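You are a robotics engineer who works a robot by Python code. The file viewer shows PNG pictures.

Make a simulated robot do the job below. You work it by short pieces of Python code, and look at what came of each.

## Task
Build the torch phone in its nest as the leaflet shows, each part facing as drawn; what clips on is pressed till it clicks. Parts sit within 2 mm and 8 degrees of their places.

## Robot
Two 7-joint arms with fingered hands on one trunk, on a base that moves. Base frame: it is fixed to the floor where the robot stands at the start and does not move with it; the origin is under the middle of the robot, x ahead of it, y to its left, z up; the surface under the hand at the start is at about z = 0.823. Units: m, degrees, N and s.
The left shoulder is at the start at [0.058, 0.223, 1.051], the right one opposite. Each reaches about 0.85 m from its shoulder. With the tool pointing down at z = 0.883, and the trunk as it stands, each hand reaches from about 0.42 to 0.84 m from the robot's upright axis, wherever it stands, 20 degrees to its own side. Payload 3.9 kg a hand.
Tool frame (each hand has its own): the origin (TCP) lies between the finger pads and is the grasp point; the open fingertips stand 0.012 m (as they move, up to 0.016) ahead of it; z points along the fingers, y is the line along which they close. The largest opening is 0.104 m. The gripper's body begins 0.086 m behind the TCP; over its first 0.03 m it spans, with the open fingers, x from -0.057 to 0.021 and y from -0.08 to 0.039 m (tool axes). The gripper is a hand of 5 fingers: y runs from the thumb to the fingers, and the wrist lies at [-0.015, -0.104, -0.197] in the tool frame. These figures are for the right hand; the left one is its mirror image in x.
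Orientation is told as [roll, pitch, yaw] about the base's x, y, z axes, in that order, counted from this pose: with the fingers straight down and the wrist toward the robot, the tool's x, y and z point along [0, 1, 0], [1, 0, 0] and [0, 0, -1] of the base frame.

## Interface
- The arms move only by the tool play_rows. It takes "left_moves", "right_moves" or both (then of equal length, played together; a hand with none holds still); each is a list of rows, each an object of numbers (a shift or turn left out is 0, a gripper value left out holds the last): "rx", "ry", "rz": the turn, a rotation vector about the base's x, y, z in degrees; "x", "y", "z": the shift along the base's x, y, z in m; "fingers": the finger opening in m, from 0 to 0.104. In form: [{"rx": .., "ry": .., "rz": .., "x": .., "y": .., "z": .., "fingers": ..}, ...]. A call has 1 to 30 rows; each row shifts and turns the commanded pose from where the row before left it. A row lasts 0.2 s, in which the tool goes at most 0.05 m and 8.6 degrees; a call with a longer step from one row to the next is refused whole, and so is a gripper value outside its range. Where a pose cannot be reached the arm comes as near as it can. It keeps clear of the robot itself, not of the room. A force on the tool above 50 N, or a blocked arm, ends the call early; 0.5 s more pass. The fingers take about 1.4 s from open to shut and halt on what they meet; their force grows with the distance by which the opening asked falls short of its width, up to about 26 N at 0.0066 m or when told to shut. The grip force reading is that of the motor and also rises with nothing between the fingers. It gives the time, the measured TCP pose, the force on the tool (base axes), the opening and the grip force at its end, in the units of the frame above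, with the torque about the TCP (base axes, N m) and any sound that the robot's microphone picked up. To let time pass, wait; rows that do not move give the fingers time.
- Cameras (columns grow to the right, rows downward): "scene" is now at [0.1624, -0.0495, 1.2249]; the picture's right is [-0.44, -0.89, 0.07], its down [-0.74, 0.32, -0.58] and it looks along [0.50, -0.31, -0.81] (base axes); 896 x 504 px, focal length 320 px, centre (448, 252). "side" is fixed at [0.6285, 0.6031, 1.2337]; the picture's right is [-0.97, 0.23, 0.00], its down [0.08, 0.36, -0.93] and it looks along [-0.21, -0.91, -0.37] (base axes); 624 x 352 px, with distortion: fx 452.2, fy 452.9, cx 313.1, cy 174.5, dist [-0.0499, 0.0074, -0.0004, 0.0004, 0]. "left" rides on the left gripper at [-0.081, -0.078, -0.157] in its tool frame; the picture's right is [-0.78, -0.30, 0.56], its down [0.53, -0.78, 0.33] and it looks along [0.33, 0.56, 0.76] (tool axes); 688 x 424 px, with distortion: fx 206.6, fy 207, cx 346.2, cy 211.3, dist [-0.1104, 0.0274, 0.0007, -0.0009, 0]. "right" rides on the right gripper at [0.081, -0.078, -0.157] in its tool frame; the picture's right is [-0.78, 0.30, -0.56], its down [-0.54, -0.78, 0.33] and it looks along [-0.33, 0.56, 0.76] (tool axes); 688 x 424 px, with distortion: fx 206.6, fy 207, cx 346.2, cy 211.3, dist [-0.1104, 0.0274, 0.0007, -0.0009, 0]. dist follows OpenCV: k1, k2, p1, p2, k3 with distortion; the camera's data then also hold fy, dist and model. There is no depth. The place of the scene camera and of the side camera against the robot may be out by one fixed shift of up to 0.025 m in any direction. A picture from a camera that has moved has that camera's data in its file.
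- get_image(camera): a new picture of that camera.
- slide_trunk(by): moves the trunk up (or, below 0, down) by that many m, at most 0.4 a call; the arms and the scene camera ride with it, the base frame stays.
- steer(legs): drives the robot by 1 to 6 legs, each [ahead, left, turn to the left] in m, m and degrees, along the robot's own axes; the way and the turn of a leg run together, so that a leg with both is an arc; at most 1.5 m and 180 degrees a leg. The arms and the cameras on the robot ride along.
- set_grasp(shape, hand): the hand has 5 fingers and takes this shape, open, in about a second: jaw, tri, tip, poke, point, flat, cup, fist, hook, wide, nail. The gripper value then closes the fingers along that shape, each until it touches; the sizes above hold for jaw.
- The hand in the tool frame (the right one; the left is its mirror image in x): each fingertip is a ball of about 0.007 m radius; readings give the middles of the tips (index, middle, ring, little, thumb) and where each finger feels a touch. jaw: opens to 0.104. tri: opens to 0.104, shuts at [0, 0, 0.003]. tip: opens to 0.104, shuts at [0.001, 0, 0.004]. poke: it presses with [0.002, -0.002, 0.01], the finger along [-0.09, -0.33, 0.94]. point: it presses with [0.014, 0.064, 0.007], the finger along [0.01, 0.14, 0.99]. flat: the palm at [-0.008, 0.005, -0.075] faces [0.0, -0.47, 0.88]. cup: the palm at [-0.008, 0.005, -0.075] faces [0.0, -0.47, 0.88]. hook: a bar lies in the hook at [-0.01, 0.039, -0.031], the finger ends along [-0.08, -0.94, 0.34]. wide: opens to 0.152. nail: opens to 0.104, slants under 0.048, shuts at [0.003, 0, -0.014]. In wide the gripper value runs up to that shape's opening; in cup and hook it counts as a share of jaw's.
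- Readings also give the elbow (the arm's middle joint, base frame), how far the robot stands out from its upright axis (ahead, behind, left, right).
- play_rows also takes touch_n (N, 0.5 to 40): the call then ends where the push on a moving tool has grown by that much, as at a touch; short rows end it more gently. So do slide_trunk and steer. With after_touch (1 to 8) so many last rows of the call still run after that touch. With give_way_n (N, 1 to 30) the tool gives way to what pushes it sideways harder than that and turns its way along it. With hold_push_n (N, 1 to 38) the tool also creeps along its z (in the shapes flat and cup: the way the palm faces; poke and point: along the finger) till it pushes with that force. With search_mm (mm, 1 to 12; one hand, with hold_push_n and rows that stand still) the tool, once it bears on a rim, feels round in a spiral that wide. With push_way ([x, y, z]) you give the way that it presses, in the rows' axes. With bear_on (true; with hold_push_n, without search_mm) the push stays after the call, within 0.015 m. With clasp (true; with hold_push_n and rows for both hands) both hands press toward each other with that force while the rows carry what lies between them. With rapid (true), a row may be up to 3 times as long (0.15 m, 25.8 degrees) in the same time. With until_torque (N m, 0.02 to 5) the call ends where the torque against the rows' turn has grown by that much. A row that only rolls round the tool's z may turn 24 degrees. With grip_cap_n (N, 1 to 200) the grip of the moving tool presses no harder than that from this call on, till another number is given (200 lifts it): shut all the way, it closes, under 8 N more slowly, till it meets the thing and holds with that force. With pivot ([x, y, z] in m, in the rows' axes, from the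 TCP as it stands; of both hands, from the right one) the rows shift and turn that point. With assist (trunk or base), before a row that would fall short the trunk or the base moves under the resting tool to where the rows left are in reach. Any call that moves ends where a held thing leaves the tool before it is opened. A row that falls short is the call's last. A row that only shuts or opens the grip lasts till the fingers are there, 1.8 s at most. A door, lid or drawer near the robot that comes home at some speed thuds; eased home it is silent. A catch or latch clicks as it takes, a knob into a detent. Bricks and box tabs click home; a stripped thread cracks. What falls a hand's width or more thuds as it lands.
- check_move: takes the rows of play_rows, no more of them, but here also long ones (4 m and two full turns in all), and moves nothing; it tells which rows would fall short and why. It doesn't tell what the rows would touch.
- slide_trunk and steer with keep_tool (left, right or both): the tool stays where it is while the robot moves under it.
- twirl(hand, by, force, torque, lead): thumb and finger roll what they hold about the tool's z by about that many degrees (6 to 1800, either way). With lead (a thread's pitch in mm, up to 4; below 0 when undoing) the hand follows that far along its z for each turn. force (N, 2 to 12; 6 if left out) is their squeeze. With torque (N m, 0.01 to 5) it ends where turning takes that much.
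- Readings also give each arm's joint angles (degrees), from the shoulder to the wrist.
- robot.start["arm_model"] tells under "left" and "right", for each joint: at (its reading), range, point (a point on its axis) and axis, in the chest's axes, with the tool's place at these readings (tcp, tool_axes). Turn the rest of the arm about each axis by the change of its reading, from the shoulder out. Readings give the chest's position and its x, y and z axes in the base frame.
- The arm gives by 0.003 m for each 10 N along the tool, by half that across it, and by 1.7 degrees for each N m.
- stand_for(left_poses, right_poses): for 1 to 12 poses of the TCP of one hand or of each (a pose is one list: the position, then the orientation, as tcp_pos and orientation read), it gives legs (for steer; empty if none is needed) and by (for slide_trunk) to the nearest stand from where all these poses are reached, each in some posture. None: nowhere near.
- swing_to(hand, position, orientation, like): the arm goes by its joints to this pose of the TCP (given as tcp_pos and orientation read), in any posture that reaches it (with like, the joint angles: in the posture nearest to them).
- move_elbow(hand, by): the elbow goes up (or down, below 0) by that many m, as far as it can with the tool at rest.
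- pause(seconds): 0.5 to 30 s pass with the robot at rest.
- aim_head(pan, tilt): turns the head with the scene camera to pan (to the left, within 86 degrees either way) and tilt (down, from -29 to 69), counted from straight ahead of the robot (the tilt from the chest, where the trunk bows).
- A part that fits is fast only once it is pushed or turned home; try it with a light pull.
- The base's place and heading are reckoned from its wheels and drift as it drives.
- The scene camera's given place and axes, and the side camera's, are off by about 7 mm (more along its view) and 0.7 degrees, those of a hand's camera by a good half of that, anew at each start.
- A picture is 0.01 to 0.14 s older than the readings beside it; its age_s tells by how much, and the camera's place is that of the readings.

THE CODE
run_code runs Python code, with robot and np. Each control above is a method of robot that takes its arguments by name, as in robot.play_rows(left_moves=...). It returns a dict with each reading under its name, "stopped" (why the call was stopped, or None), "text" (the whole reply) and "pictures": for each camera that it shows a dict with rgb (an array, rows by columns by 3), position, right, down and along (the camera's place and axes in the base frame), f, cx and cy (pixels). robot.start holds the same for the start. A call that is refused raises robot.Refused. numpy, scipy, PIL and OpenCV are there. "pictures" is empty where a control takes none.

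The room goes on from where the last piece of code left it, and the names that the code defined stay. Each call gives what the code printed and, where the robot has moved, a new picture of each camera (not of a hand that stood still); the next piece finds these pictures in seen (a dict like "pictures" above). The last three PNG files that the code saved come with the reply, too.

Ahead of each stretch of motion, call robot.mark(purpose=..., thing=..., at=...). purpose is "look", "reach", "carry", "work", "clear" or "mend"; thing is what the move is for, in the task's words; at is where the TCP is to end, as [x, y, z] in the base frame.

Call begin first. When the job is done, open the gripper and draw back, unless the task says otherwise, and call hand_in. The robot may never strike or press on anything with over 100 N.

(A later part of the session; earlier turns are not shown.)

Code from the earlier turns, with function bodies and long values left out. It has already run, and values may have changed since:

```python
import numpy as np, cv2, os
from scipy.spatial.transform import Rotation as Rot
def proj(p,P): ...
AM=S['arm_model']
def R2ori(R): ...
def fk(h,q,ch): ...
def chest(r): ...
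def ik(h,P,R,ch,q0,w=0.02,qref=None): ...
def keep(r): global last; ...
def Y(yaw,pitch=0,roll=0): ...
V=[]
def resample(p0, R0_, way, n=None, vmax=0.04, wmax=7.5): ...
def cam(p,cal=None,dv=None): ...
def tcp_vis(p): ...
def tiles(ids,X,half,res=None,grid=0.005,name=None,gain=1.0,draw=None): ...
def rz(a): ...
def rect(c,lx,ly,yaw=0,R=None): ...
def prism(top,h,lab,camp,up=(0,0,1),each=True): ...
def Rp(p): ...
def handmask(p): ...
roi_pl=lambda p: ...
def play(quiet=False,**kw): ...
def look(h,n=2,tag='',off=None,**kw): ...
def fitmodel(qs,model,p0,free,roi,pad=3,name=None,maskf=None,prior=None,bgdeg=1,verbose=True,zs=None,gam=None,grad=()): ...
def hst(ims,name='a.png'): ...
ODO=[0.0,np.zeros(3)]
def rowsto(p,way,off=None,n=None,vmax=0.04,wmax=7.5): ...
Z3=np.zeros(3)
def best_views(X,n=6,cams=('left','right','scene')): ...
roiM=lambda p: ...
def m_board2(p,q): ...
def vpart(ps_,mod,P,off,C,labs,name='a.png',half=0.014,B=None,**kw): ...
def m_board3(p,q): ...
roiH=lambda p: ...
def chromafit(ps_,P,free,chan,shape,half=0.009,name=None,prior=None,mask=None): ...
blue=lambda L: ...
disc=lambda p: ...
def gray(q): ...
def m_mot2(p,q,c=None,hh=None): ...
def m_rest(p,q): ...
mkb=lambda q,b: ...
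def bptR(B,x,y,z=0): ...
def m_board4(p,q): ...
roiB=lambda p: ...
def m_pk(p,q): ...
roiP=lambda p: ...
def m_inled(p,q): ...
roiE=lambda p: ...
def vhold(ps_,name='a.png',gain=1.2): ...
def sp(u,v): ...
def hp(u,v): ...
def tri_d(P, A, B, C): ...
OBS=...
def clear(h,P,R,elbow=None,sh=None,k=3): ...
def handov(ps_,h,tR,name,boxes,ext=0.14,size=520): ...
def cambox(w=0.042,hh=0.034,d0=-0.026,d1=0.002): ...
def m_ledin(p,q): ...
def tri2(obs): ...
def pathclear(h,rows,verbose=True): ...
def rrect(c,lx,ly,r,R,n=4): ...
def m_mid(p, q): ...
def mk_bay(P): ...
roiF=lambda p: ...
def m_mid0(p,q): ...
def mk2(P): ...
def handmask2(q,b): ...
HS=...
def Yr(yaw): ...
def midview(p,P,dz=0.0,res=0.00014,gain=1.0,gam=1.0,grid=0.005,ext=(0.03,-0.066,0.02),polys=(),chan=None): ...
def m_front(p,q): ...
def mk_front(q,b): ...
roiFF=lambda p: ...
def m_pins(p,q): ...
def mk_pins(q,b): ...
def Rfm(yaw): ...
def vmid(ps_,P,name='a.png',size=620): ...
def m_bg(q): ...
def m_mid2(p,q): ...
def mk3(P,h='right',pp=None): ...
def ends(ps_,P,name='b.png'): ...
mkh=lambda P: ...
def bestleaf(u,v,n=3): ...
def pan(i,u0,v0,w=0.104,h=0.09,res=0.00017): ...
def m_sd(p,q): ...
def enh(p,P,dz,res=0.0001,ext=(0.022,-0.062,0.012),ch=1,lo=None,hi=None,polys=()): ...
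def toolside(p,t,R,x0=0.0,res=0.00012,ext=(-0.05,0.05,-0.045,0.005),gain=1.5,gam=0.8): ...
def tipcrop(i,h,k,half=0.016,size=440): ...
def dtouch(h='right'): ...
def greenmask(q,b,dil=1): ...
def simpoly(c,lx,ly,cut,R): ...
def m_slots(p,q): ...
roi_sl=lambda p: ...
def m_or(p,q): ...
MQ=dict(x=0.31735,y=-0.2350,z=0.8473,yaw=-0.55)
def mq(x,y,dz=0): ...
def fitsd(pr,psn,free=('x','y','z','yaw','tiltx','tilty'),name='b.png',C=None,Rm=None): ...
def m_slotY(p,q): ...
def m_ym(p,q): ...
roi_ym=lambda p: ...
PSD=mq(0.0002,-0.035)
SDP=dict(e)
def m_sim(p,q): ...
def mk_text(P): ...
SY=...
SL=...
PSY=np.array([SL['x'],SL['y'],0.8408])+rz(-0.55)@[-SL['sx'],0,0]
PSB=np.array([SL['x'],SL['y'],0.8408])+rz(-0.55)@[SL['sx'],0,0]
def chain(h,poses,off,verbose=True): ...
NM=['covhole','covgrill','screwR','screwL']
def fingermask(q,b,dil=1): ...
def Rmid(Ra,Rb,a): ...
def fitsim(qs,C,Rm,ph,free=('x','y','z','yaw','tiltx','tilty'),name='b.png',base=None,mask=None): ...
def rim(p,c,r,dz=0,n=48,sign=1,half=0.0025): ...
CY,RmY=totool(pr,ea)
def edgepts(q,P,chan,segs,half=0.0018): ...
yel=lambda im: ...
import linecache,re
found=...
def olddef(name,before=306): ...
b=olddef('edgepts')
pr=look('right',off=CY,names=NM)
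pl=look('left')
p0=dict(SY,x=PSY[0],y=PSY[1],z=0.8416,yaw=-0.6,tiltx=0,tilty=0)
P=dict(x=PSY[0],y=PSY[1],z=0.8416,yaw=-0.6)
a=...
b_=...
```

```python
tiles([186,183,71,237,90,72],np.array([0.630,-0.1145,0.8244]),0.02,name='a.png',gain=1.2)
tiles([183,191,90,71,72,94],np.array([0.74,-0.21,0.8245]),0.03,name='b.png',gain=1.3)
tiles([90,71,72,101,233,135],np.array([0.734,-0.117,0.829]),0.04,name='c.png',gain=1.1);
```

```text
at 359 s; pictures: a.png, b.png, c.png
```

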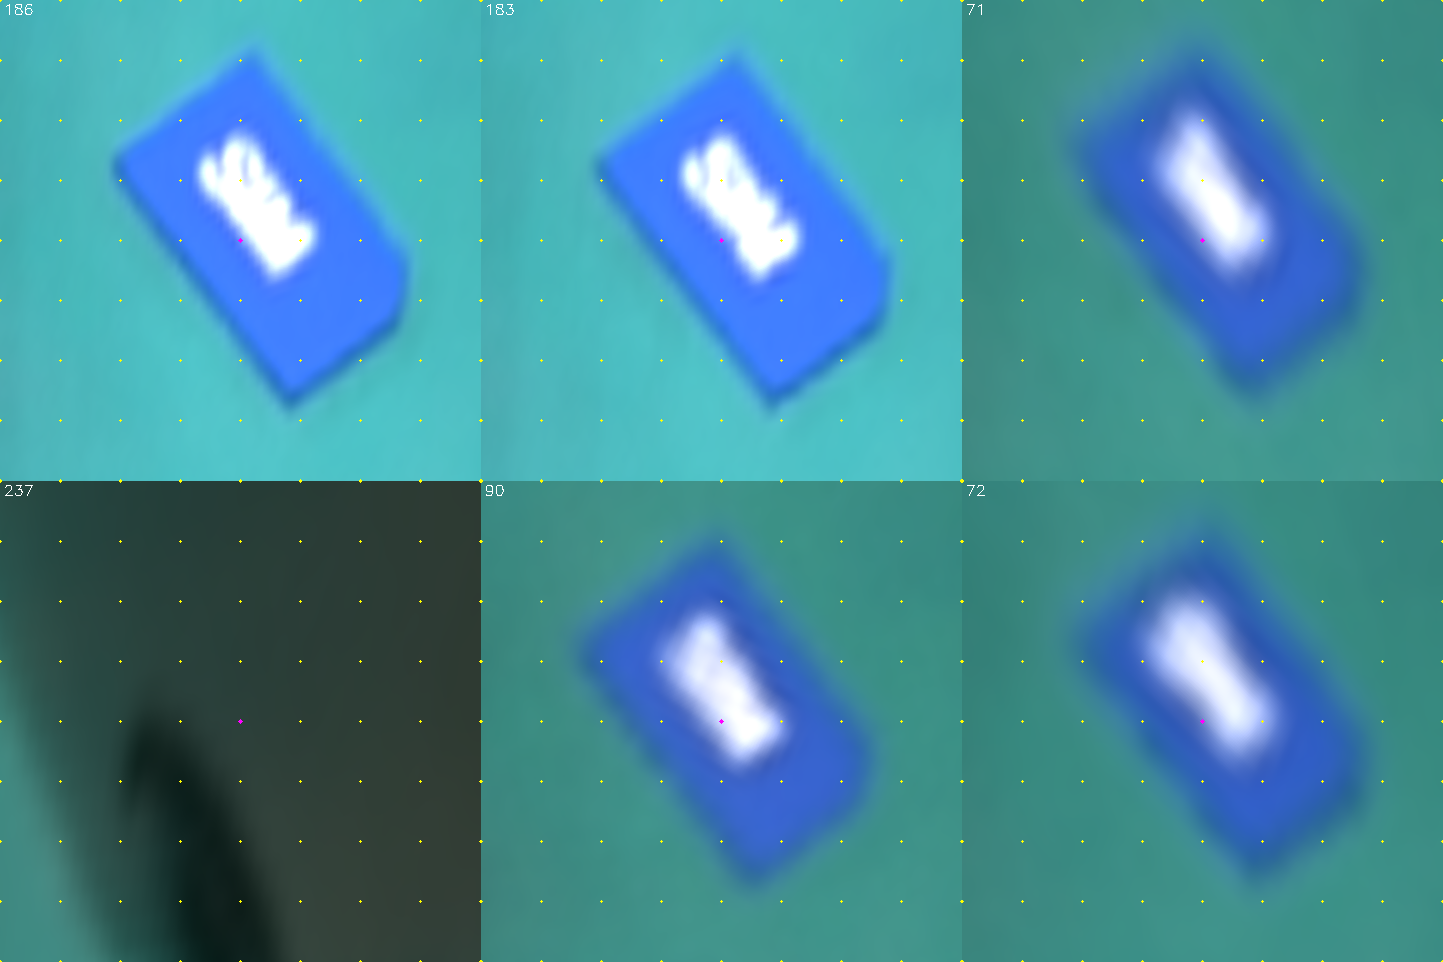

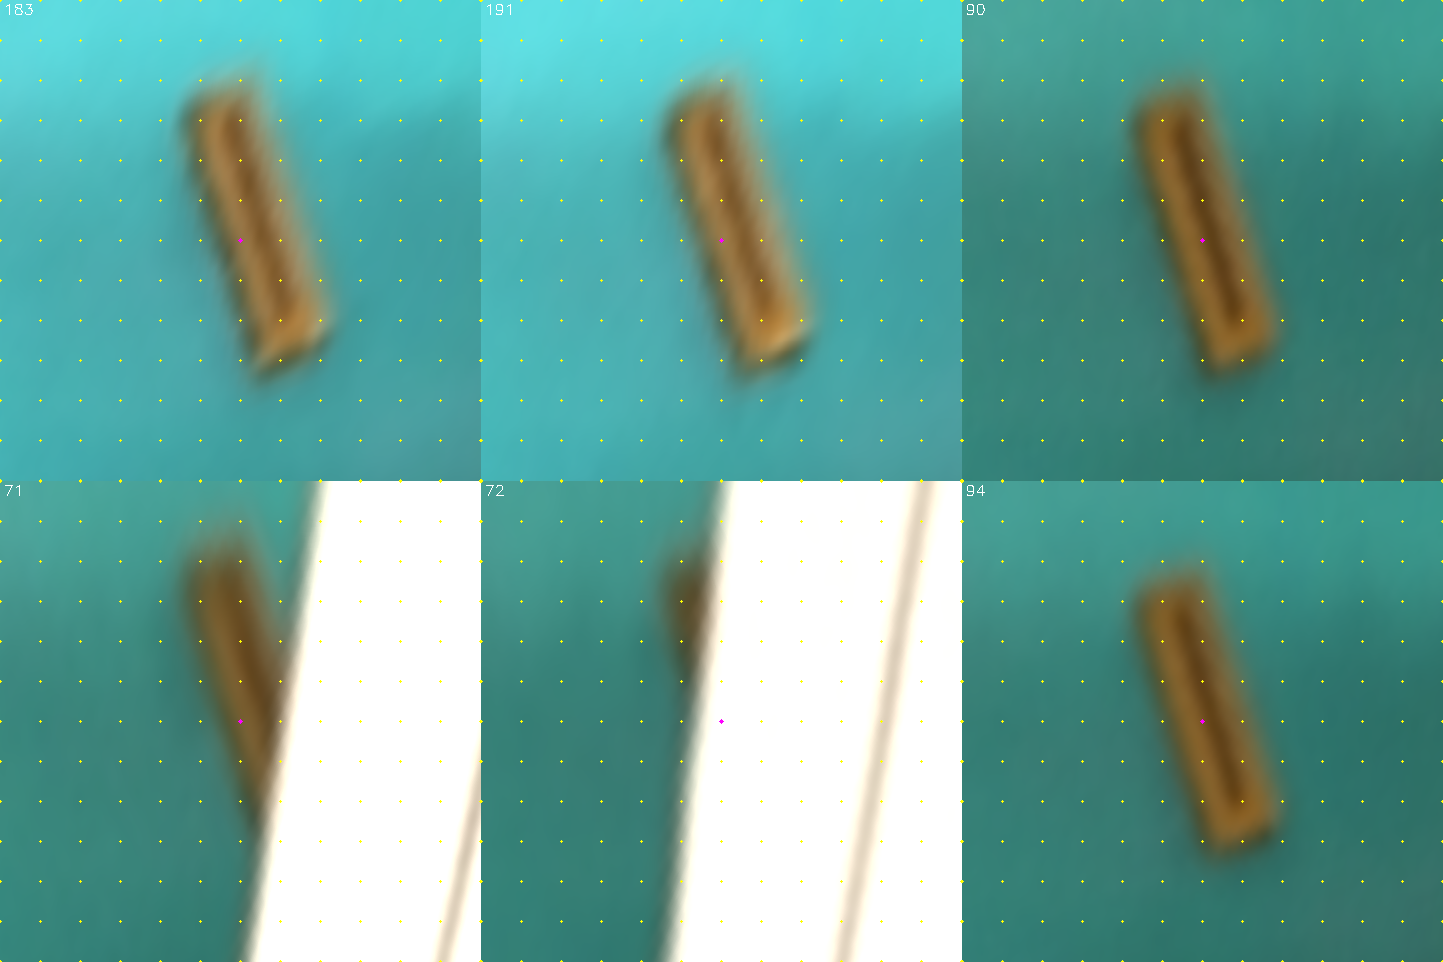

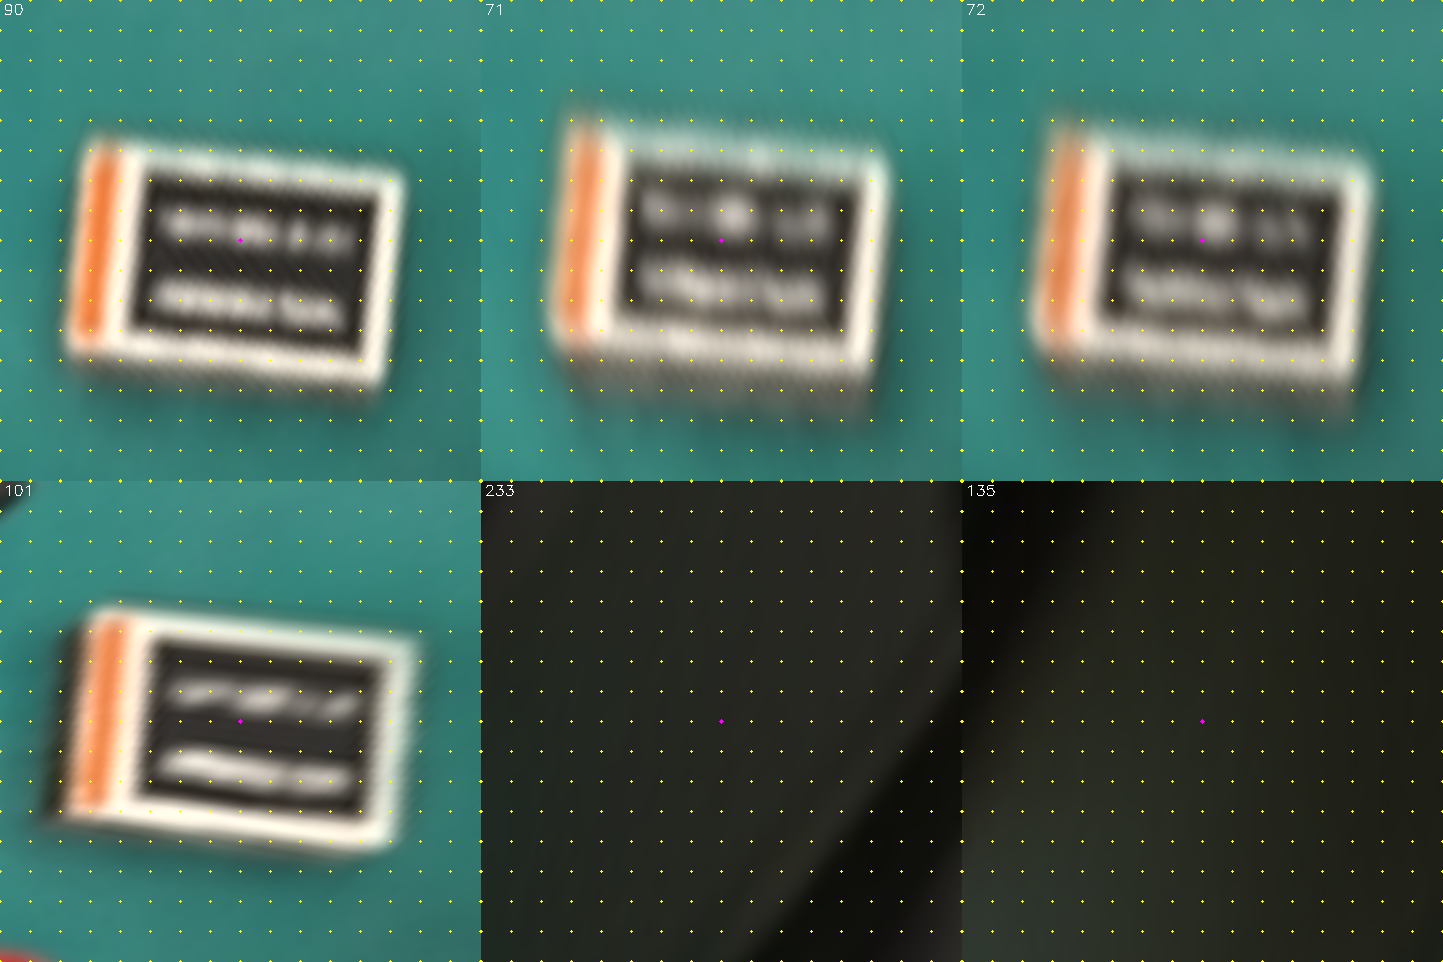

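```python
B0=dict(x=0.631,y=-0.116,z=0.8244,yaw=-53,lx=0.015,ly=0.025,cut=0.003,h=0.0008,blur=1.0)
SB=fitmodel([cam(V[i]) for i in(186,183,90,191)],m_sim,B0,['x','y','z','yaw'],roi_pl,pad=3,bgdeg=2,maskf=mk_text(B0))
def m_ant(p,q):
    c=np.array([p['x'],p['y'],p['z']]); R=Rp(p)
    return prism(rect(c,p['lx'],p['ly'],R=R),p['h'],'b',q['position'],R[:,2])+[('k',rect(c,p['klx'],p['kly'],R=R),None)]
A0=dict(x=0.7405,y=-0.2105,z=0.8246,yaw=16,lx=0.034,ly=0.008,h=0.001,klx=0.028,kly=0.002,blur=1.0)
sv_=[i for i,p in enumerate(V) if p['cam']=='side'][:1]+[290]
AN=fitmodel([cam(V[i]) for i in(183,191,90,94,290)],m_ant,A0,['x','y','z','yaw','lx','ly','h','klx','kly'],roi_pl,pad=3,bgdeg=2,name='a.png',zs=8)
def m_bat(p,q):
    c=np.array([p['x'],p['y'],p['z']]); R=Rp(p)
    return prism(rect(c,p['lx'],p['ly'],R=R),p['h'],'b',q['position'],R[:,2])+[('k',rect(c+R@[0,p['ky'],0],p['klx'],p['kly'],R=R),None),('o',rect(c+R@[0,p['oy'],0],p['olx'],p['oly'],R=R),None)]
def mk_btext(P):
    def f(q,b):
        c=np.array([P['x'],P['y'],P['z']])+Rp(P)@[0,P['ky'],0]
        uv=proj(q,rect(c,0.021,0.035,R=Rp(P)))-b[:2]
        m=np.zeros((b[3]-b[1],b[2]-b[0]),np.uint8); cv2.fillPoly(m,[np.round(uv).astype(np.int32)],1); return m>0
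    return f
BT0=dict(x=0.7315,y=-0.1165,z=0.8293,yaw=173.5,lx=0.034,ly=0.053,h=0.0056,ky=0.0035,klx=0.027,kly=0.039,oy=-0.0235,olx=0.032,oly=0.005,blur=1.0)
BT=fitmodel([cam(V[i]) for i in(90,71,101,290,94)],m_bat,BT0,['x','y','z','yaw','lx','ly','h','ky','klx','kly','oy','oly'],roi_pl,pad=3,bgdeg=2,name='b.png',maskf=mk_btext(BT0),zs=6)
print(OBS.keys() if isinstance(OBS,dict) else OBS); print(HS)
```

```text
x=632.79(0.21) y=-117.04(0.03) z=822.87(0.20) yaw=-53.21(0.17) rms 6.2
x=739.32(0.23) y=-210.38(0.11) z=826.26(0.17) yaw=16.72(0.29) lx=33.21(0.23) ly=8.35(0.19) h=1.85(0.18) klx=29.99(0.96) kly=2.13(0.48) rms 7.4
x=731.34(0.12) y=-116.18(0.09) z=829.34(0.10) yaw=173.78(0.23) lx=33.34(0.23) ly=52.94(0.18) h=2.59(0.26) ky=3.22(0.11) klx=28.59(0.32) kly=39.81(0.25) oy=-22.75(0.11) oly=4.99(0.37) rms 25.8
dict_keys(['leaflet', 'supp2', 'supp1', 'nb'])
[('thumb', [0, -0.04, 0.002], 0.009), ('thumbIP', [0, -0.042, -0.02], 0.01), ('thumbmid', [0, -0.042, -0.055], 0.016), ('thumbbase', [0, -0.055, -0.09], 0.025), ('palm', [-0.016, -0.02, -0.1], 0.038), ('palm2', [-0.016, -0.055, -0.13], 0.033), ('flange', [-0.015, -0.08, -0.16], 0.035), ('wrist', [-0.015, -0.104, -0.197], 0.05), ('cam', [0.087, -0.086, -0.168], 0.022), ('bracket', [0.04, -0.088, -0.172], 0.018), ('index', [0.003, 0.04, 0.003], 0.008), ('PIP', [0.008, 0.052, -0.04], 0.012), ('knuckles', [-0.018, 0.03, -0.08], 0.035), ('little', [-0.043, 0.02, -0.062], 0.012)]
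at 359 s; pictures: a.png, b.png
```

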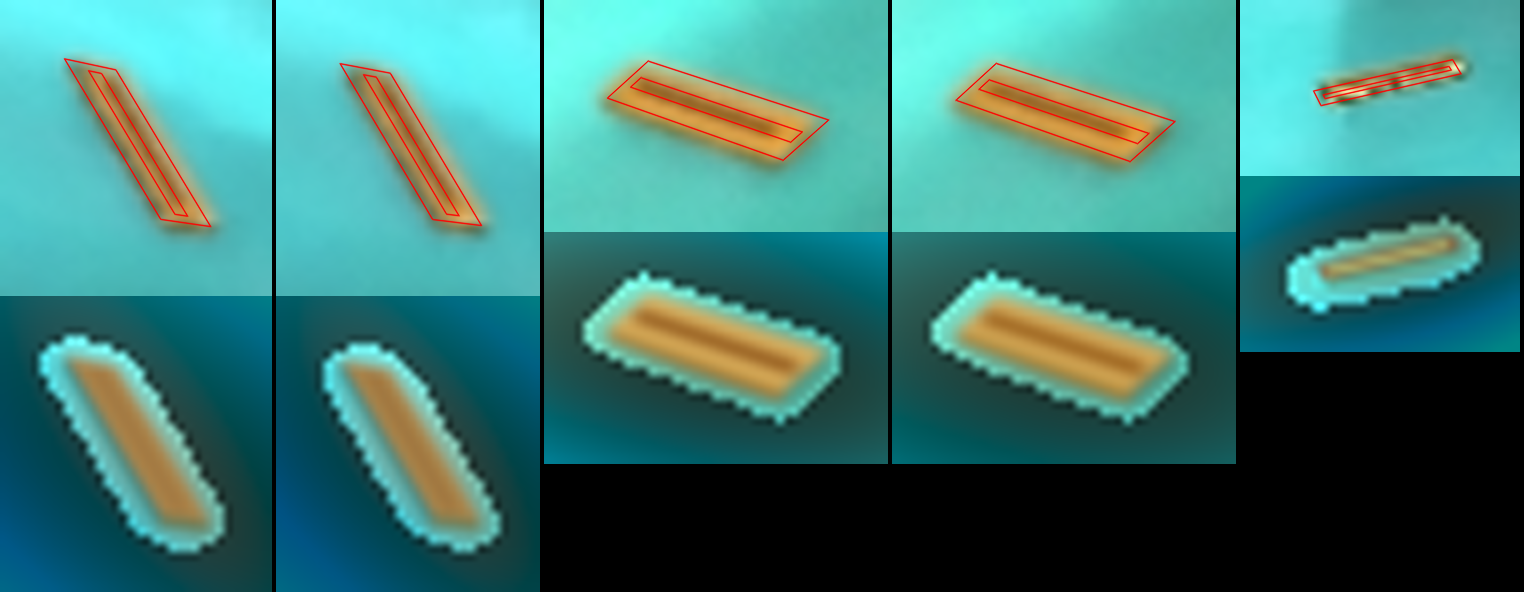

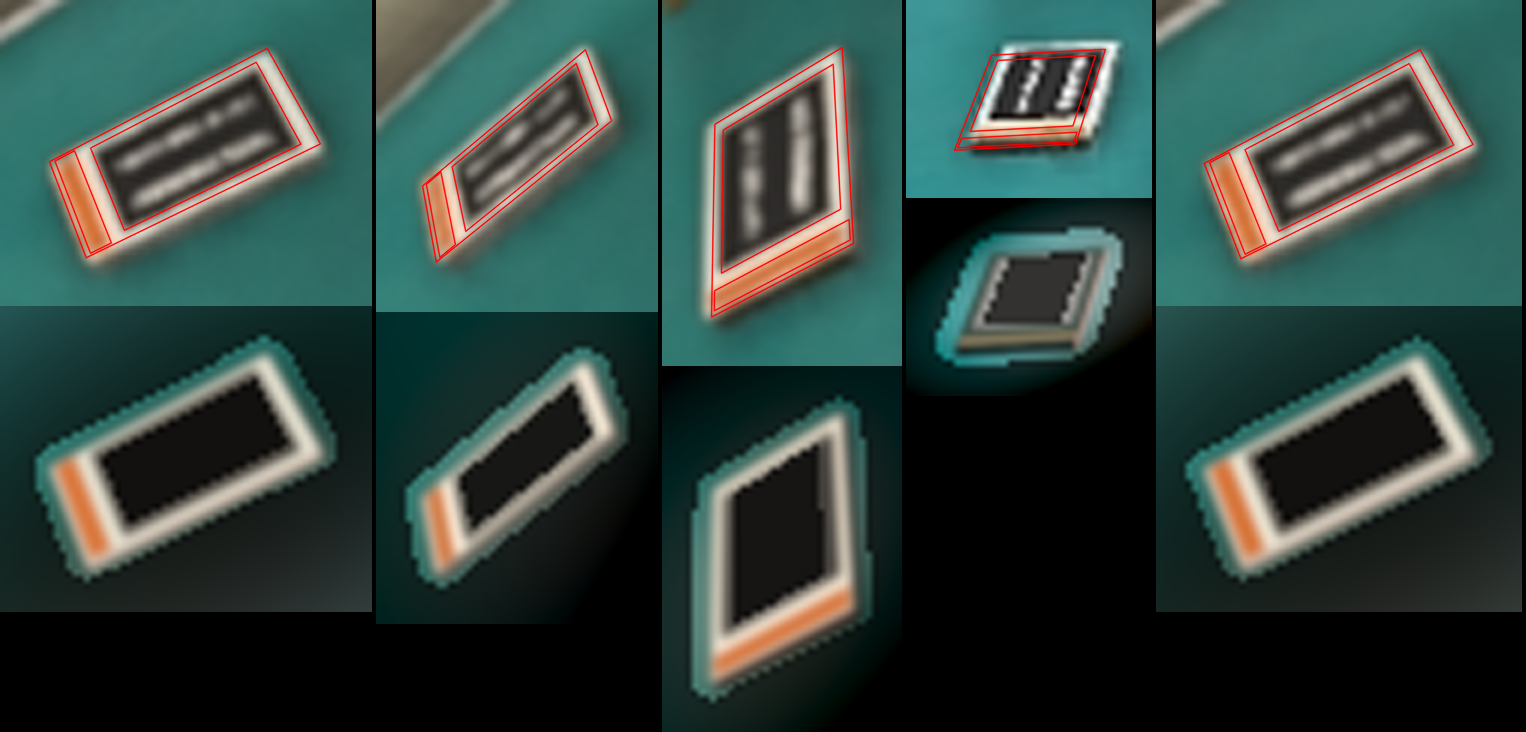

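```python
def od(P,R):
    A=rz(ODO[0]); return [float(v) for v in np.r_[A.T@(np.array(P)-ODO[1]),R2ori(A.T@R)]]
OFFB=np.array([0.0,-0.0015,-0.0082])
cb=np.array([0.6315,-0.1165,0.8243])
def tp(c,R,off): return (np.array(c)-R@off,R)
poses=dict(
 bpick=tp(cb,Y(-53.2,1.1,-13),OFFB), bplace=tp(np.r_[PSB[:2],0.8482],Y(-0.6,1.1,-13),OFFB),
 apick=tp([0.7395,-0.2104,0.8245],Y(-73.3),np.array([-0.002,-0.002,-0.0075])), aplace=tp(mq(0,-0.054,0.001),Y(-90.6),np.array([-0.002,-0.002,-0.0075])),
 tpick=tp([0.7313,-0.1162,0.8293],Y(-6.2),np.array([-0.002,0,-0.0125])), tplace=tp(mq(0,-0.0188,0),Y(-180.6),np.array([-0.002,0,-0.0125])))
for k,(P,R) in poses.items(): print(k,np.round(P,3),clear('left',P,R,k=3))
for ks in (['bpick'],['bpick','bplace'],['apick'],['apick','aplace'],['tpick'],['tpick','tplace'],['bpick','bplace','tpick','tplace'],list(poses)):
    try:
        r_=robot.stand_for(left_poses=[od(*poses[k]) for k in ks]); print(ks,r_ and {k:v for k,v in r_.items() if k in('legs','by')})
    except Exception as ex: print(ks,ex)
print(last['robot x, y, heading'],last['chest position'],last['stands out'],last['trunk travel left (down, up)'])
```

```text
bpick [ 0.631 -0.119  0.816] [(3, 'table', 'thumbIP'), (88, 'leaflet', 'cam'), (93, 'supp1', 'PIP')]
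bplace [ 0.327 -0.243  0.84 ] [(27, 'table', 'thumbIP'), (116, 'leaflet', 'PIP'), (119, 'supp1', 'PIP')]
apick [ 0.742 -0.212  0.817] [(3, 'table', 'thumbIP'), (9, 'wall', 'knuckles'), (25, 'leaflet', 'cam')]
aplace [ 0.319 -0.291  0.841] [(27, 'table', 'thumbIP'), (142, 'leaflet', 'little'), (150, 'supp1', 'little')]
tpick [ 0.732 -0.114  0.817] [(3, 'table', 'thumbIP'), (14, 'wall', 'knuckles'), (20, 'leaflet', 'cam')]
tplace [ 0.317 -0.256  0.835] [(21, 'table', 'thumbIP'), (117, 'leaflet', 'wrist'), (118, 'supp1', 'wrist')]
['bpick'] {'legs': [[0.15, 0.0, 0.0]], 'by': 0.0}
['bpick', 'bplace'] {'legs': [[0.075, 0.0, 0.0], [0.0, 0.0, -15.0]], 'by': 0.0}
['apick'] {'legs': [[0.15, 0.0, 0.0], [0.0, 0.0, -15.0]], 'by': -0.1}
['apick', 'aplace'] {'legs': [[0.15, 0.075, 0.0], [0.0, 0.0, -30.0]], 'by': 0.0}
['tpick'] {'legs': [[0.15, -0.075, 0.0]], 'by': 0.0}
['tpick', 'tplace'] {'legs': [[0.15, -0.075, 0.0]], 'by': 0.0}
['bpick', 'bplace', 'tpick', 'tplace'] {'legs': [[0.075, 0.075, 0.0], [0.0, 0.0, -30.0]], 'by': 0.0}
['bpick', 'bplace', 'apick', 'aplace', 'tpick', 'tplace'] {'legs': [[0.15, -0.075, 0.0], [0.0, 0.0, -30.0]], 'by': 0.1}
[-0.0331, -0.2166, 0.9] [-0.0473, -0.2156, 1.1582] [0.441, 0.382, 0.605, 0.437] [-0.274, 0.118]
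at 359 s; pictures: scene, side
```

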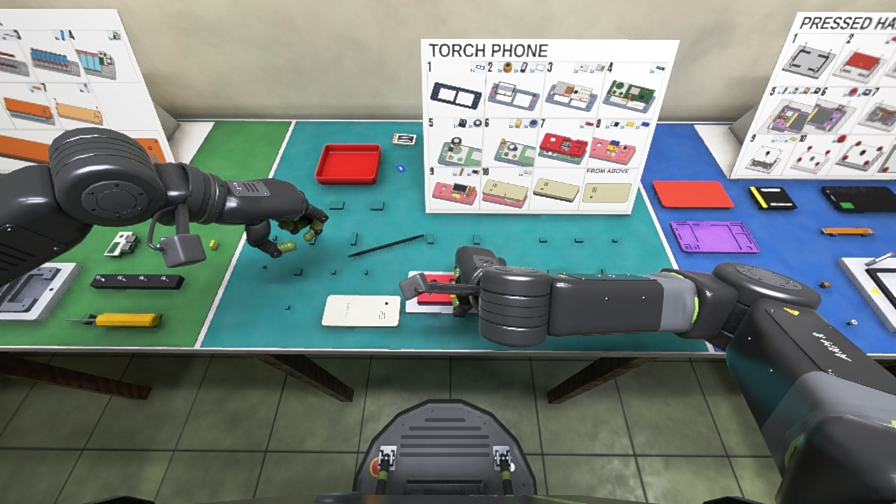

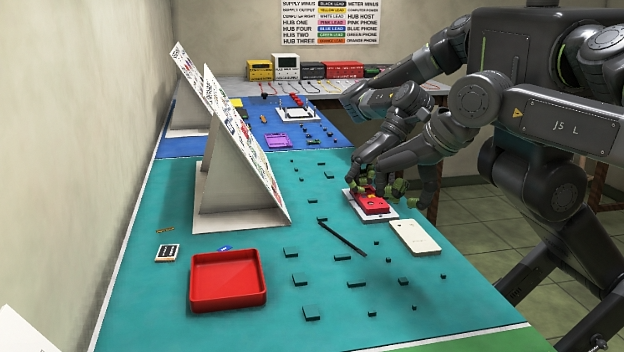

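```python
bx,by,bh=last['robot x, y, heading']; A=rz(ODO[0]); b0=A@np.array([bx,by,0])+ODO[1]; h0=bh+ODO[0]; print(b0,h0)
cp,cR=chest(last); cpl=rz(-bh)@(cp-[bx,by,0]); cRl=rz(-bh)@cR; print(cpl,np.round(cRl,2))
def chS(S): return (np.array([S[0],S[1],0])+rz(S[2])@cpl,rz(S[2])@cRl)
def selfgap(h,q,ch):
    P,R,pts,_=fk(h,q,ch); m=np.array([1,1,1]) if h=='right' else np.array([-1,1,1])
    C=[P+R@(np.array(a[1])*m) for a in HS]; rr=[a[2] for a in HS]; W=C[7]
    for s in np.linspace(0.15,1,7): C.append(W+(pts[3]-W)*s); rr.append(0.042+0.012*s)
    L=(np.array(C)-ch[0])@ch[1]; d=np.maximum(np.abs(L-[0.02,0,-0.1])-[0.11,0.14,0.2],0)
    return float((np.linalg.norm(d,axis=1)-rr).min())
def chainS(h,S,seq,q0,verbose=False):
    ch=chS(S); q=np.array(q0,float); t,R,_,_=fk(h,q,ch); lo,hi=np.array(AM[h]['range']).T; res=[]
    for nm,(P,Rg) in seq:
        worst=0; sg=9; mc=999
        for w in resample(t,R,[(P,Rg)],vmax=0.12,wmax=25):
            t=t+[w[k] for k in 'xyz']; R=Rot.from_rotvec(np.radians([w[k] for k in('rx','ry','rz')])).as_matrix()@R
            q,ep,er=ik(h,t,R,ch,q); worst=max(worst,ep+er); sg=min(sg,selfgap(h,q,ch))
        _,_,pts,_=fk(h,q,ch); c=[c_ for c_ in clear(h,t,R,pts[3],k=3) if c_[1]!='table' or c_[2].startswith('fore')]
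        res.append((nm,round(worst,1),round(sg*1e3),round(min((q-lo).min(),(hi-q).min())),c[0],int(q[3])))
        if verbose: print(res[-1],np.round(q).astype(int),np.round(pts[3],2))
    return res
up=lambda k,dz=0.04,dx=0,dy=0:(poses[k][0]+[dx,dy,dz],poses[k][1])
seq=[('bpick',poses['bpick']),('bup',up('bpick',0.04,-0.1)),('bplace',poses['bplace']),('a_in',up('apick',0.04,-0.02,0.12)),('apick',poses['apick']),('a_out',up('apick',0.04,-0.02,0.12)),('aplace',poses['aplace']),('t_in',up('tpick',0.04,-0.02,0.06)),('tpick',poses['tpick']),('t_mid',(np.array([0.45,-0.1,0.88]),Y(-90))),('tplace',poses['tplace'])]
import time; t0=time.time()
for S in [(0.06,-0.2,-30),(0.09,-0.25,-30),(0.09,-0.2,-20),(0.11,-0.29,-30),(0.07,-0.25,-40),(0.1,-0.3,-15)]:
    res=chainS('left',S,seq,last['left_joint angles']); print(S,[(r_[0],r_[1],r_[2],r_[3],r_[5]) for r_ in res if not r_[0].endswith(('_in','_out','up'))])
print(time.time()-t0)
```

```text
[-0.02966447 -0.21391954  0.        ] 0.04673733420562576
[-0.01418254  0.00122292  1.1582    ] [[ 1.    0.    0.05]
 [-0.    1.    0.  ]
 [-0.05 -0.    1.  ]]
(0.06, -0.2, -30) [('bpick', np.float64(0.0), 221, 47, 96), ('bplace', np.float64(35.4), -11, 1, 142), ('apick', np.float64(0.0), 295, 41, 63), ('aplace', np.float64(0.0), 21, 3, 140), ('tpick', np.float64(0.0), 312, 51, 93), ('t_mid', np.float64(0.0), 159, 10, 134), ('tplace', np.float64(0.0), 88, 27, 117)]
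(0.09, -0.25, -30) [('bpick', np.float64(0.0), 210, 41, 102), ('bplace', np.float64(63.8), -26, 1, 142), ('apick', np.float64(0.0), 316, 46, 75), ('aplace', np.float64(25.9), 6, 1, 142), ('tpick', np.float64(0.0), 315, 42, 101), ('t_mid', np.float64(0.0), 178, 6, 138), ('tplace', np.float64(0.0), 37, 15, 128)]
(0.09, -0.2, -20) [('bpick', np.float64(0.0), 213, 48, 96), ('bplace', np.float64(24.5), -33, 1, 142), ('apick', np.float64(0.0), 267, 38, 60), ('aplace', np.float64(0.0), 5, 6, 137), ('tpick', np.float64(0.0), 287, 53, 91), ('t_mid', np.float64(0.0), 130, 10, 133), ('tplace', np.float64(0.0), 67, 31, 113)]
(0.11, -0.29, -30) [('bpick', np.float64(0.0), 206, 39, 105), ('bplace', np.float64(69.2), -50, 1, 142), ('apick', np.float64(0.0), 327, 62, 82), ('aplace', np.float64(46.4), 2, 1, 142), ('tpick', np.float64(0.0), 318, 38, 106), ('t_mid', np.float64(0.0), 173, 5, 139), ('tplace', np.float64(0.0), 0, 7, 136)]
(0.07, -0.25, -40) [('bpick', np.float64(0.0), 187, 40, 103), ('bplace', np.float64(67.4), -50, 1, 142), ('apick', np.float64(0.0), 329, 1, 79), ('aplace', np.float64(38.6), 21, 1, 142), ('tpick', np.float64(0.0), 317, 26, 104), ('t_mid', np.float64(0.0), 198, 5, 138), ('tplace', np.float64(0.0), 34, 1, 133)]
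(0.1, -0.3, -15) [('bpick', np.float64(0.0), 222, 52, 91), ('bplace', np.float64(57.5), -50, 1, 142), ('apick', np.float64(0.0), 278, 40, 61), ('aplace', np.float64(14.6), -6, 1, 142), ('tpick', np.float64(0.0), 300, 52, 91), ('t_mid', np.float64(0.0), 193, 15, 129), ('tplace', np.float64(0.0), 32, 19, 125)]
26.291757345199585
at 359 s; pictures: none, as the robot has not moved
```

```python
t0=time.time()
for S in [(0.02,-0.15,-30),(0.0,-0.15,-35),(0.0,-0.12,-40),(0.03,-0.12,-30),(-0.02,-0.17,-40),(0.05,-0.14,-22),(0.01,-0.19,-30)]:
    res=chainS('left',S,seq,last['left_joint angles']); print(S,[(r_[0],float(r_[1]),r_[2],r_[3],r_[5],r_[4][0]) for r_ in res if not r_[0].endswith(('_in','_out','up','mid'))])
print(time.time()-t0)
print('now',selfgap('right',last['right_joint angles'],chest(last)))
```

```text
(0.02, -0.15, -30) [('bpick', 0.0, 239, 58, 86, 88), ('bplace', 0.1, 37, 1, 138, 116), ('apick', 0.0, 260, 38, 40, 9), ('aplace', 0.0, 81, 15, 129, 142), ('tpick', 0.0, 296, 55, 79, 14), ('tplace', 0.0, 147, 32, 103, 112)]
(0.0, -0.15, -35) [('bpick', 0.0, 246, 59, 85, 88), ('bplace', 0.1, 46, 1, 140, 116), ('apick', 0.0, 271, 37, 39, 9), ('aplace', 0.0, 91, 14, 130, 142), ('tpick', 0.0, 308, 56, 79, 14), ('tplace', 0.0, 159, 31, 104, 114)]
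(0.0, -0.12, -40) [('bpick', 0.0, 209, 55, 88, 88), ('bplace', 0.1, 55, 1, 138, 116), ('apick', 0.0, 286, 43, 45, 9), ('aplace', 0.0, 102, 14, 129, 142), ('tpick', 0.0, 319, 56, 82, 14), ('tplace', 0.0, 171, 35, 103, 109)]
(0.03, -0.12, -30) [('bpick', 0.0, 235, 56, 88, 88), ('bplace', 0.0, 43, 1, 134, 116), ('apick', 0.0, 255, 39, 41, 9), ('aplace', 0.0, 87, 18, 125, 142), ('tpick', 0.0, 289, 53, 80, 14), ('tplace', 0.0, 154, 34, 99, 109)]
(-0.02, -0.17, -40) [('bpick', 0.0, 215, 60, 83, 88), ('bplace', 9.9, 49, 1, 142, 116), ('apick', 0.0, 288, 38, 39, 9), ('aplace', 0.0, 85, 10, 134, 142), ('tpick', 0.0, 326, 60, 79, 14), ('tplace', 0.0, 154, 32, 109, 117)]
(0.05, -0.14, -22) [('bpick', 0.0, 230, 58, 86, 88), ('bplace', 0.0, -28, 1, 134, -45), ('apick', 0.0, 202, 36, 37, 9), ('aplace', 0.0, 63, 19, 125, -13), ('tpick', 0.0, 172, 37, 78, 14), ('tplace', 0.0, 126, 1, 98, 115)]
(0.01, -0.19, -30) [('bpick', 0.0, 245, 60, 83, 88), ('bplace', 6.2, 31, 1, 142, 116), ('apick', 0.0, 266, 37, 39, 9), ('aplace', 0.0, 69, 11, 133, 142), ('tpick', 0.0, 304, 57, 79, 14), ('tplace', 0.0, 136, 29, 108, 116)]
27.857460975646973
now 0.07550891923323604
at 359 s; pictures: none, as the robot has not moved
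```

```python
robot.mark(purpose='clear',thing='yellow SIM card',at=[0.413,-0.212,0.885])
t,R=tcp_vis(pr)
rows=rowsto(pr,[(t+[0.006,0.002,0.018],Y(10,0,9),0.02),(np.array([0.413,-0.212,0.885]),Y(120),0.02)],off=np.zeros(3),wmax=8.3)
print(len(rows),min(pathclear('right',rows,False)))
r=play(right_moves=rows)
pr=look('right',off=Z3,names=NM); psn=look('scene'); pl=look('left')
pk=[simpoly([-0.0085,-0.0061,0],0.015,0.025,0.003,np.eye(3))[:,:2],rect([0.0002,-0.035,0],0.011,0.015)[:,:2]]
hst([midview(V[i],MQ,dz=-0.0057,res=0.00007,gain=1.0,ext=(0.021,-0.048,0.012),grid=0,polys=pk) for i in(pr['i'],psn['i'])],'a.png')
hst([midview(V[i],MQ,dz=-0.0057,res=0.00007,gain=1.0,ext=(0.021,-0.048,0.012),grid=0) for i in(pr['i'],pl['i'])],'b.png')
```

```text
15 44
t=362.3 stopped=None
 right pos [0.4107, -0.2071, 0.8852] ori [0.5, -0.2, 120.5] F [-0.5, 0.0, -0.1] meanF None gap 0.0199 grip 0.0
   tips [0.004, 0.0168, -0.0126] [0.0015, -0.018, -0.0153] touch None
view 338 right n 2 med 0.08 max 0.12 edges 80 0.07 [-0.05  0.02 -0.92] [ 1.8 -4.8  1.7] ['screwR', 'covhole']
  tcp [ 0.4143 -0.2115  0.8851] [0.45, -0.1, 119.71] point [ 0.41432 -0.21155  0.88507] vis-cmd [ 3.5  0.3 -1. ]
view 339 scene n 12 med 0.05 max 0.28 edges 80 0.09 [-0.05 -0.01 -0.84] [ 3.5  1.5 -0.4] ['screwL', 'screwR', 'covhole', 'spudL']
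view 340 left n 12 med 0.10 max 0.90 edges 80 0.08 [-0.04 -0.04 -0.8 ] [ 6.5 -2.2 -1. ] ['screwL', 'covhole', 'covgrill', 'spudL', 'spudR']
  tcp [3.501e-01 5.000e-04 9.280e-01] [-0.11, -0.23, -49.72] point [ 0.34783 -0.00138  0.93504] vis-cmd [ 0.2  0.5 -0.2]
at 362 s; pictures: scene, right, side, a.png, b.png
```

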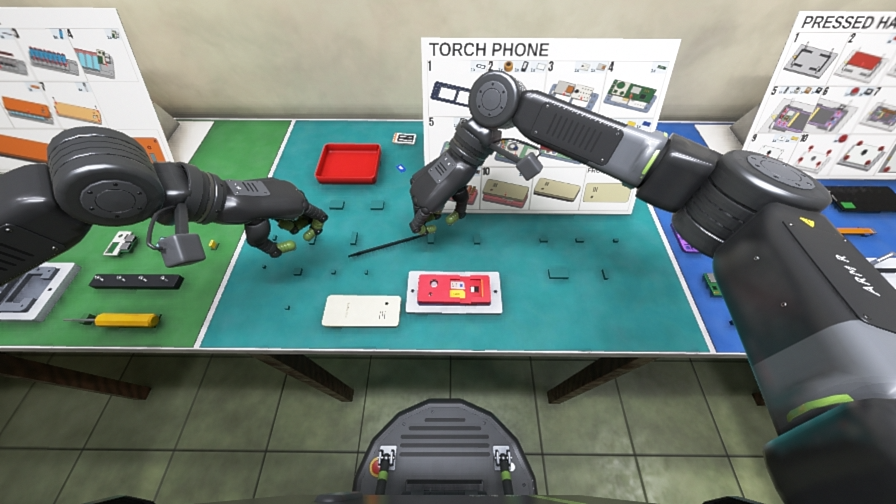

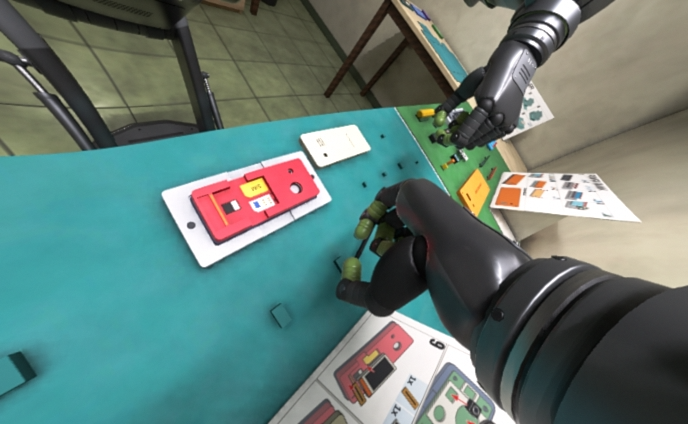

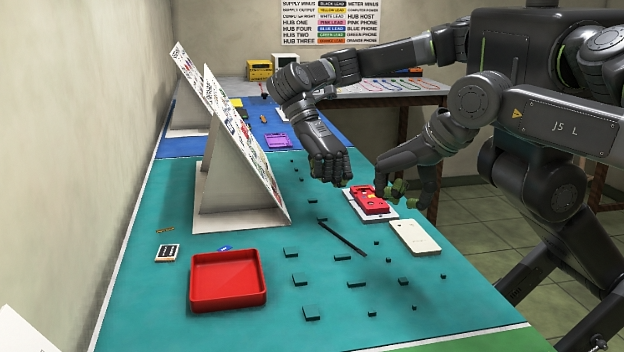

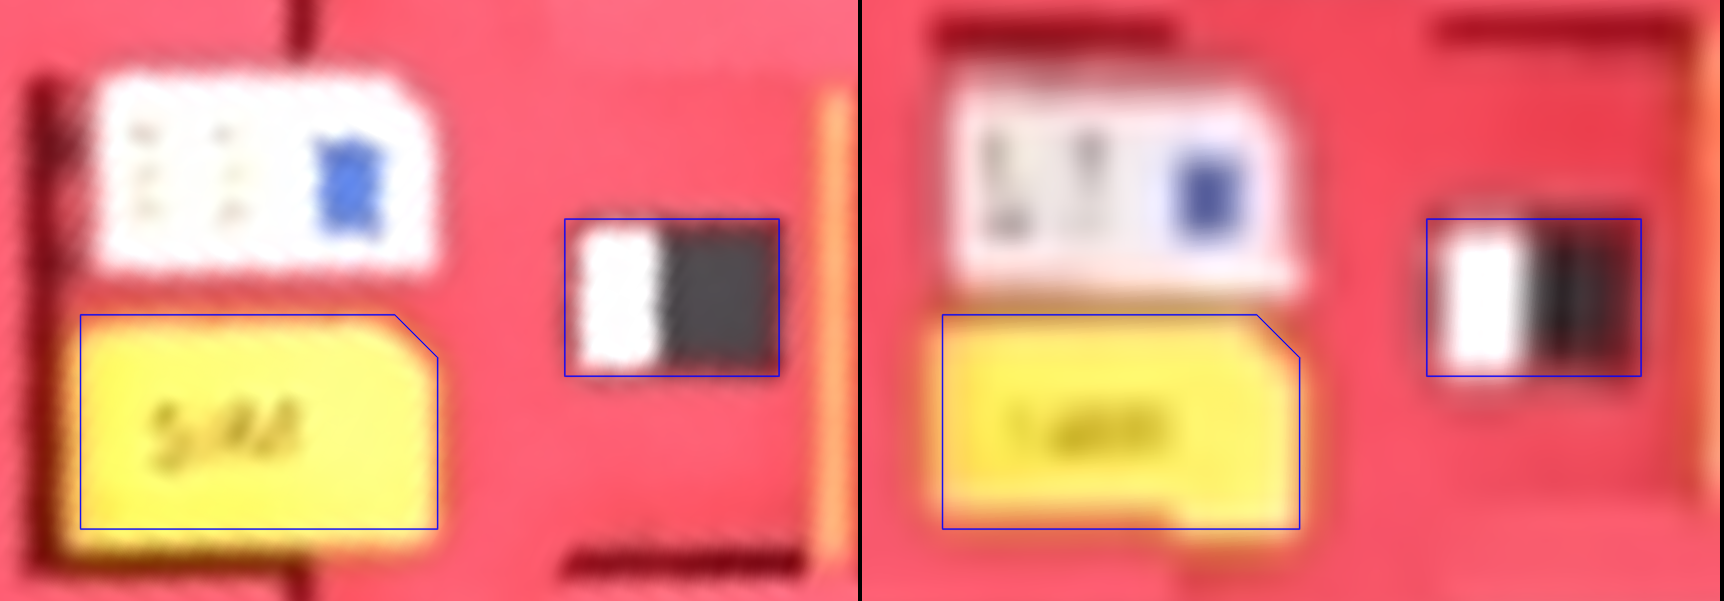

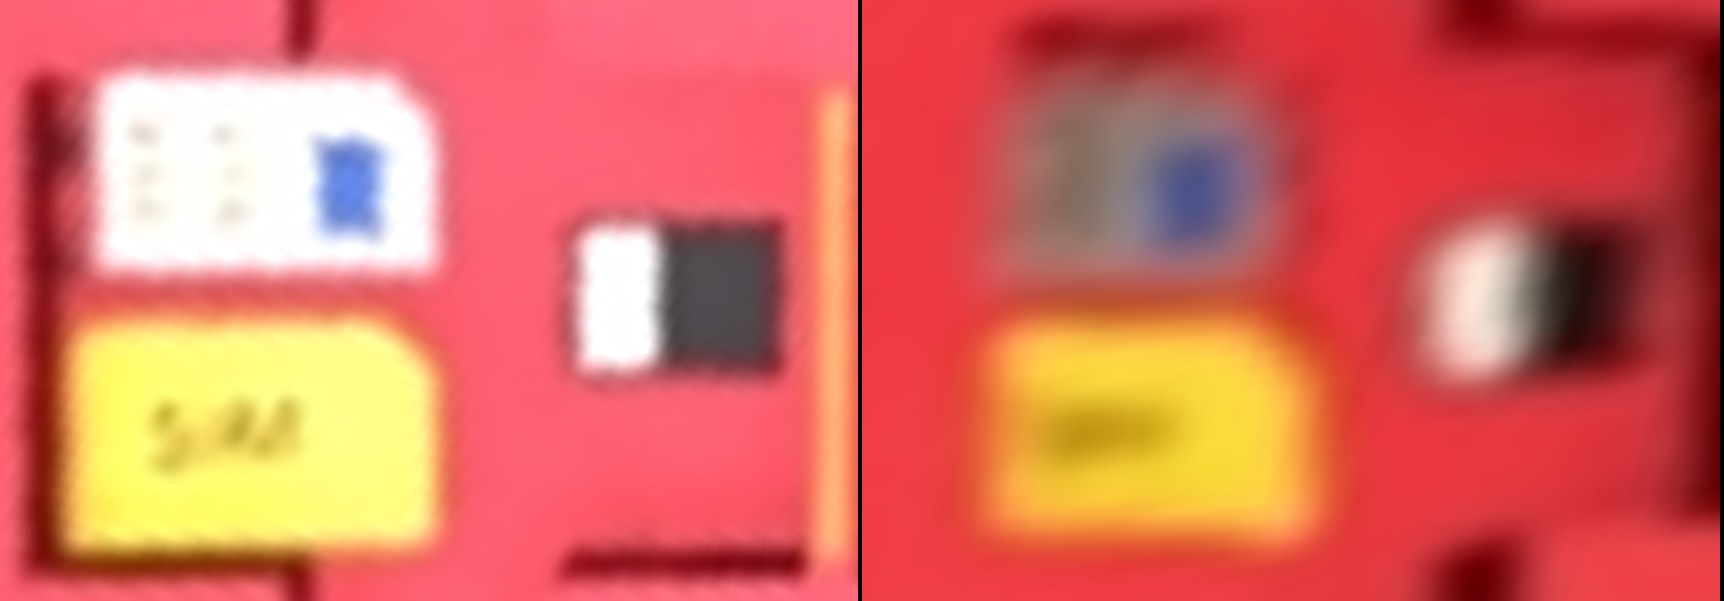

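```python
def wallmask(q,b,dil=1,grow=0.0):
    """pixels in which the mid frame's raised top hides the bay floor"""
    S=4; m=np.zeros(((b[3]-b[1])*S,(b[2]-b[0])*S),np.uint8); w=0.0172
    for x0,x1,y0,y1 in((-0.026,0.026,0.0075,0.06),(-0.026,-w,-0.0098,0.0076),(w,0.026,-0.0098,0.0076),(-0.026,-w,-0.06,-0.0278),(w,0.026,-0.06,-0.0278),(-0.026,0.026,-0.06,-0.0457)):
        top=np.array([mq(x,y) for x,y in((x0,y0),(x1,y0),(x1,y1),(x0,y1))]); P=np.vstack([top,top-[0,0,0.0045]])
        uv=(proj(q,P)-b[:2]+0.5)*S-0.5
        if np.isfinite(uv).all(): cv2.fillConvexPoly(m,cv2.convexHull(np.round(uv).astype(np.int32)),1)
    m=cv2.resize(m.astype(np.float32),None,fx=1/S,fy=1/S,interpolation=cv2.INTER_AREA)>0.1
    return cv2.dilate(m.astype(np.uint8),cv2.getStructuringElement(cv2.MORPH_ELLIPSE,(2*dil+1,2*dil+1)))>0 if dil else m
p0=dict(SY,x=PSY[0]-0.0006,y=PSY[1],z=0.842,yaw=-0.6,tiltx=0,tilty=0,h=0.0003)
def m_simY(p,q): return [('n',simpoly(np.r_[PSB[:2],0.8408],SL['lx'],SL['ly'],SL['cut'],rz(-0.6)),None)]+m_sim(p,q)
e=fitmodel([cam(pr),cam(psn),cam(pl),cam(V[336])],m_simY,p0,['x','y','z','yaw','tiltx','tilty'],roi_pl,pad=2,bgdeg=1,maskf=lambda q,b:mk_text(p0)(q,b)|fingermask(q,b)|wallmask(q,b,0),grad=(),name='a.png'); print(PSY)
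p1=dict(SDP,tiltx=0,tilty=0,h=0.0003)
e2=fitmodel([cam(pr),cam(psn),cam(pl),cam(V[318]),cam(V[321]),cam(V[322])],m_sd,p1,['x','y','z','yaw','tiltx','tilty'],roi_pl,pad=2,bgdeg=1,maskf=lambda q,b:greenmask(q,b)|wallmask(q,b,1)|((handmask(q)[b[1]:b[3],b[0]:b[2]]>0)&(q['i']==321)),name='b.png'); print(PSD)
```

```text
x=308.11(0.06) y=-240.75(0.06) z=841.80(0.11) yaw=-0.36(0.36) tiltx=-0.42(0.61) tilty=2.65(1.06) rms 9.7
[ 0.30881711 -0.24108735  0.8408    ]
x=317.06(0.03) y=-270.33(0.02) z=841.47(0.06) yaw=-0.60(0.35) tiltx=-0.42(0.79) tilty=0.64(0.83) rms 9.0
[ 0.31721402 -0.27000031  0.8473    ]
at 362 s; pictures: a.png, b.png
```

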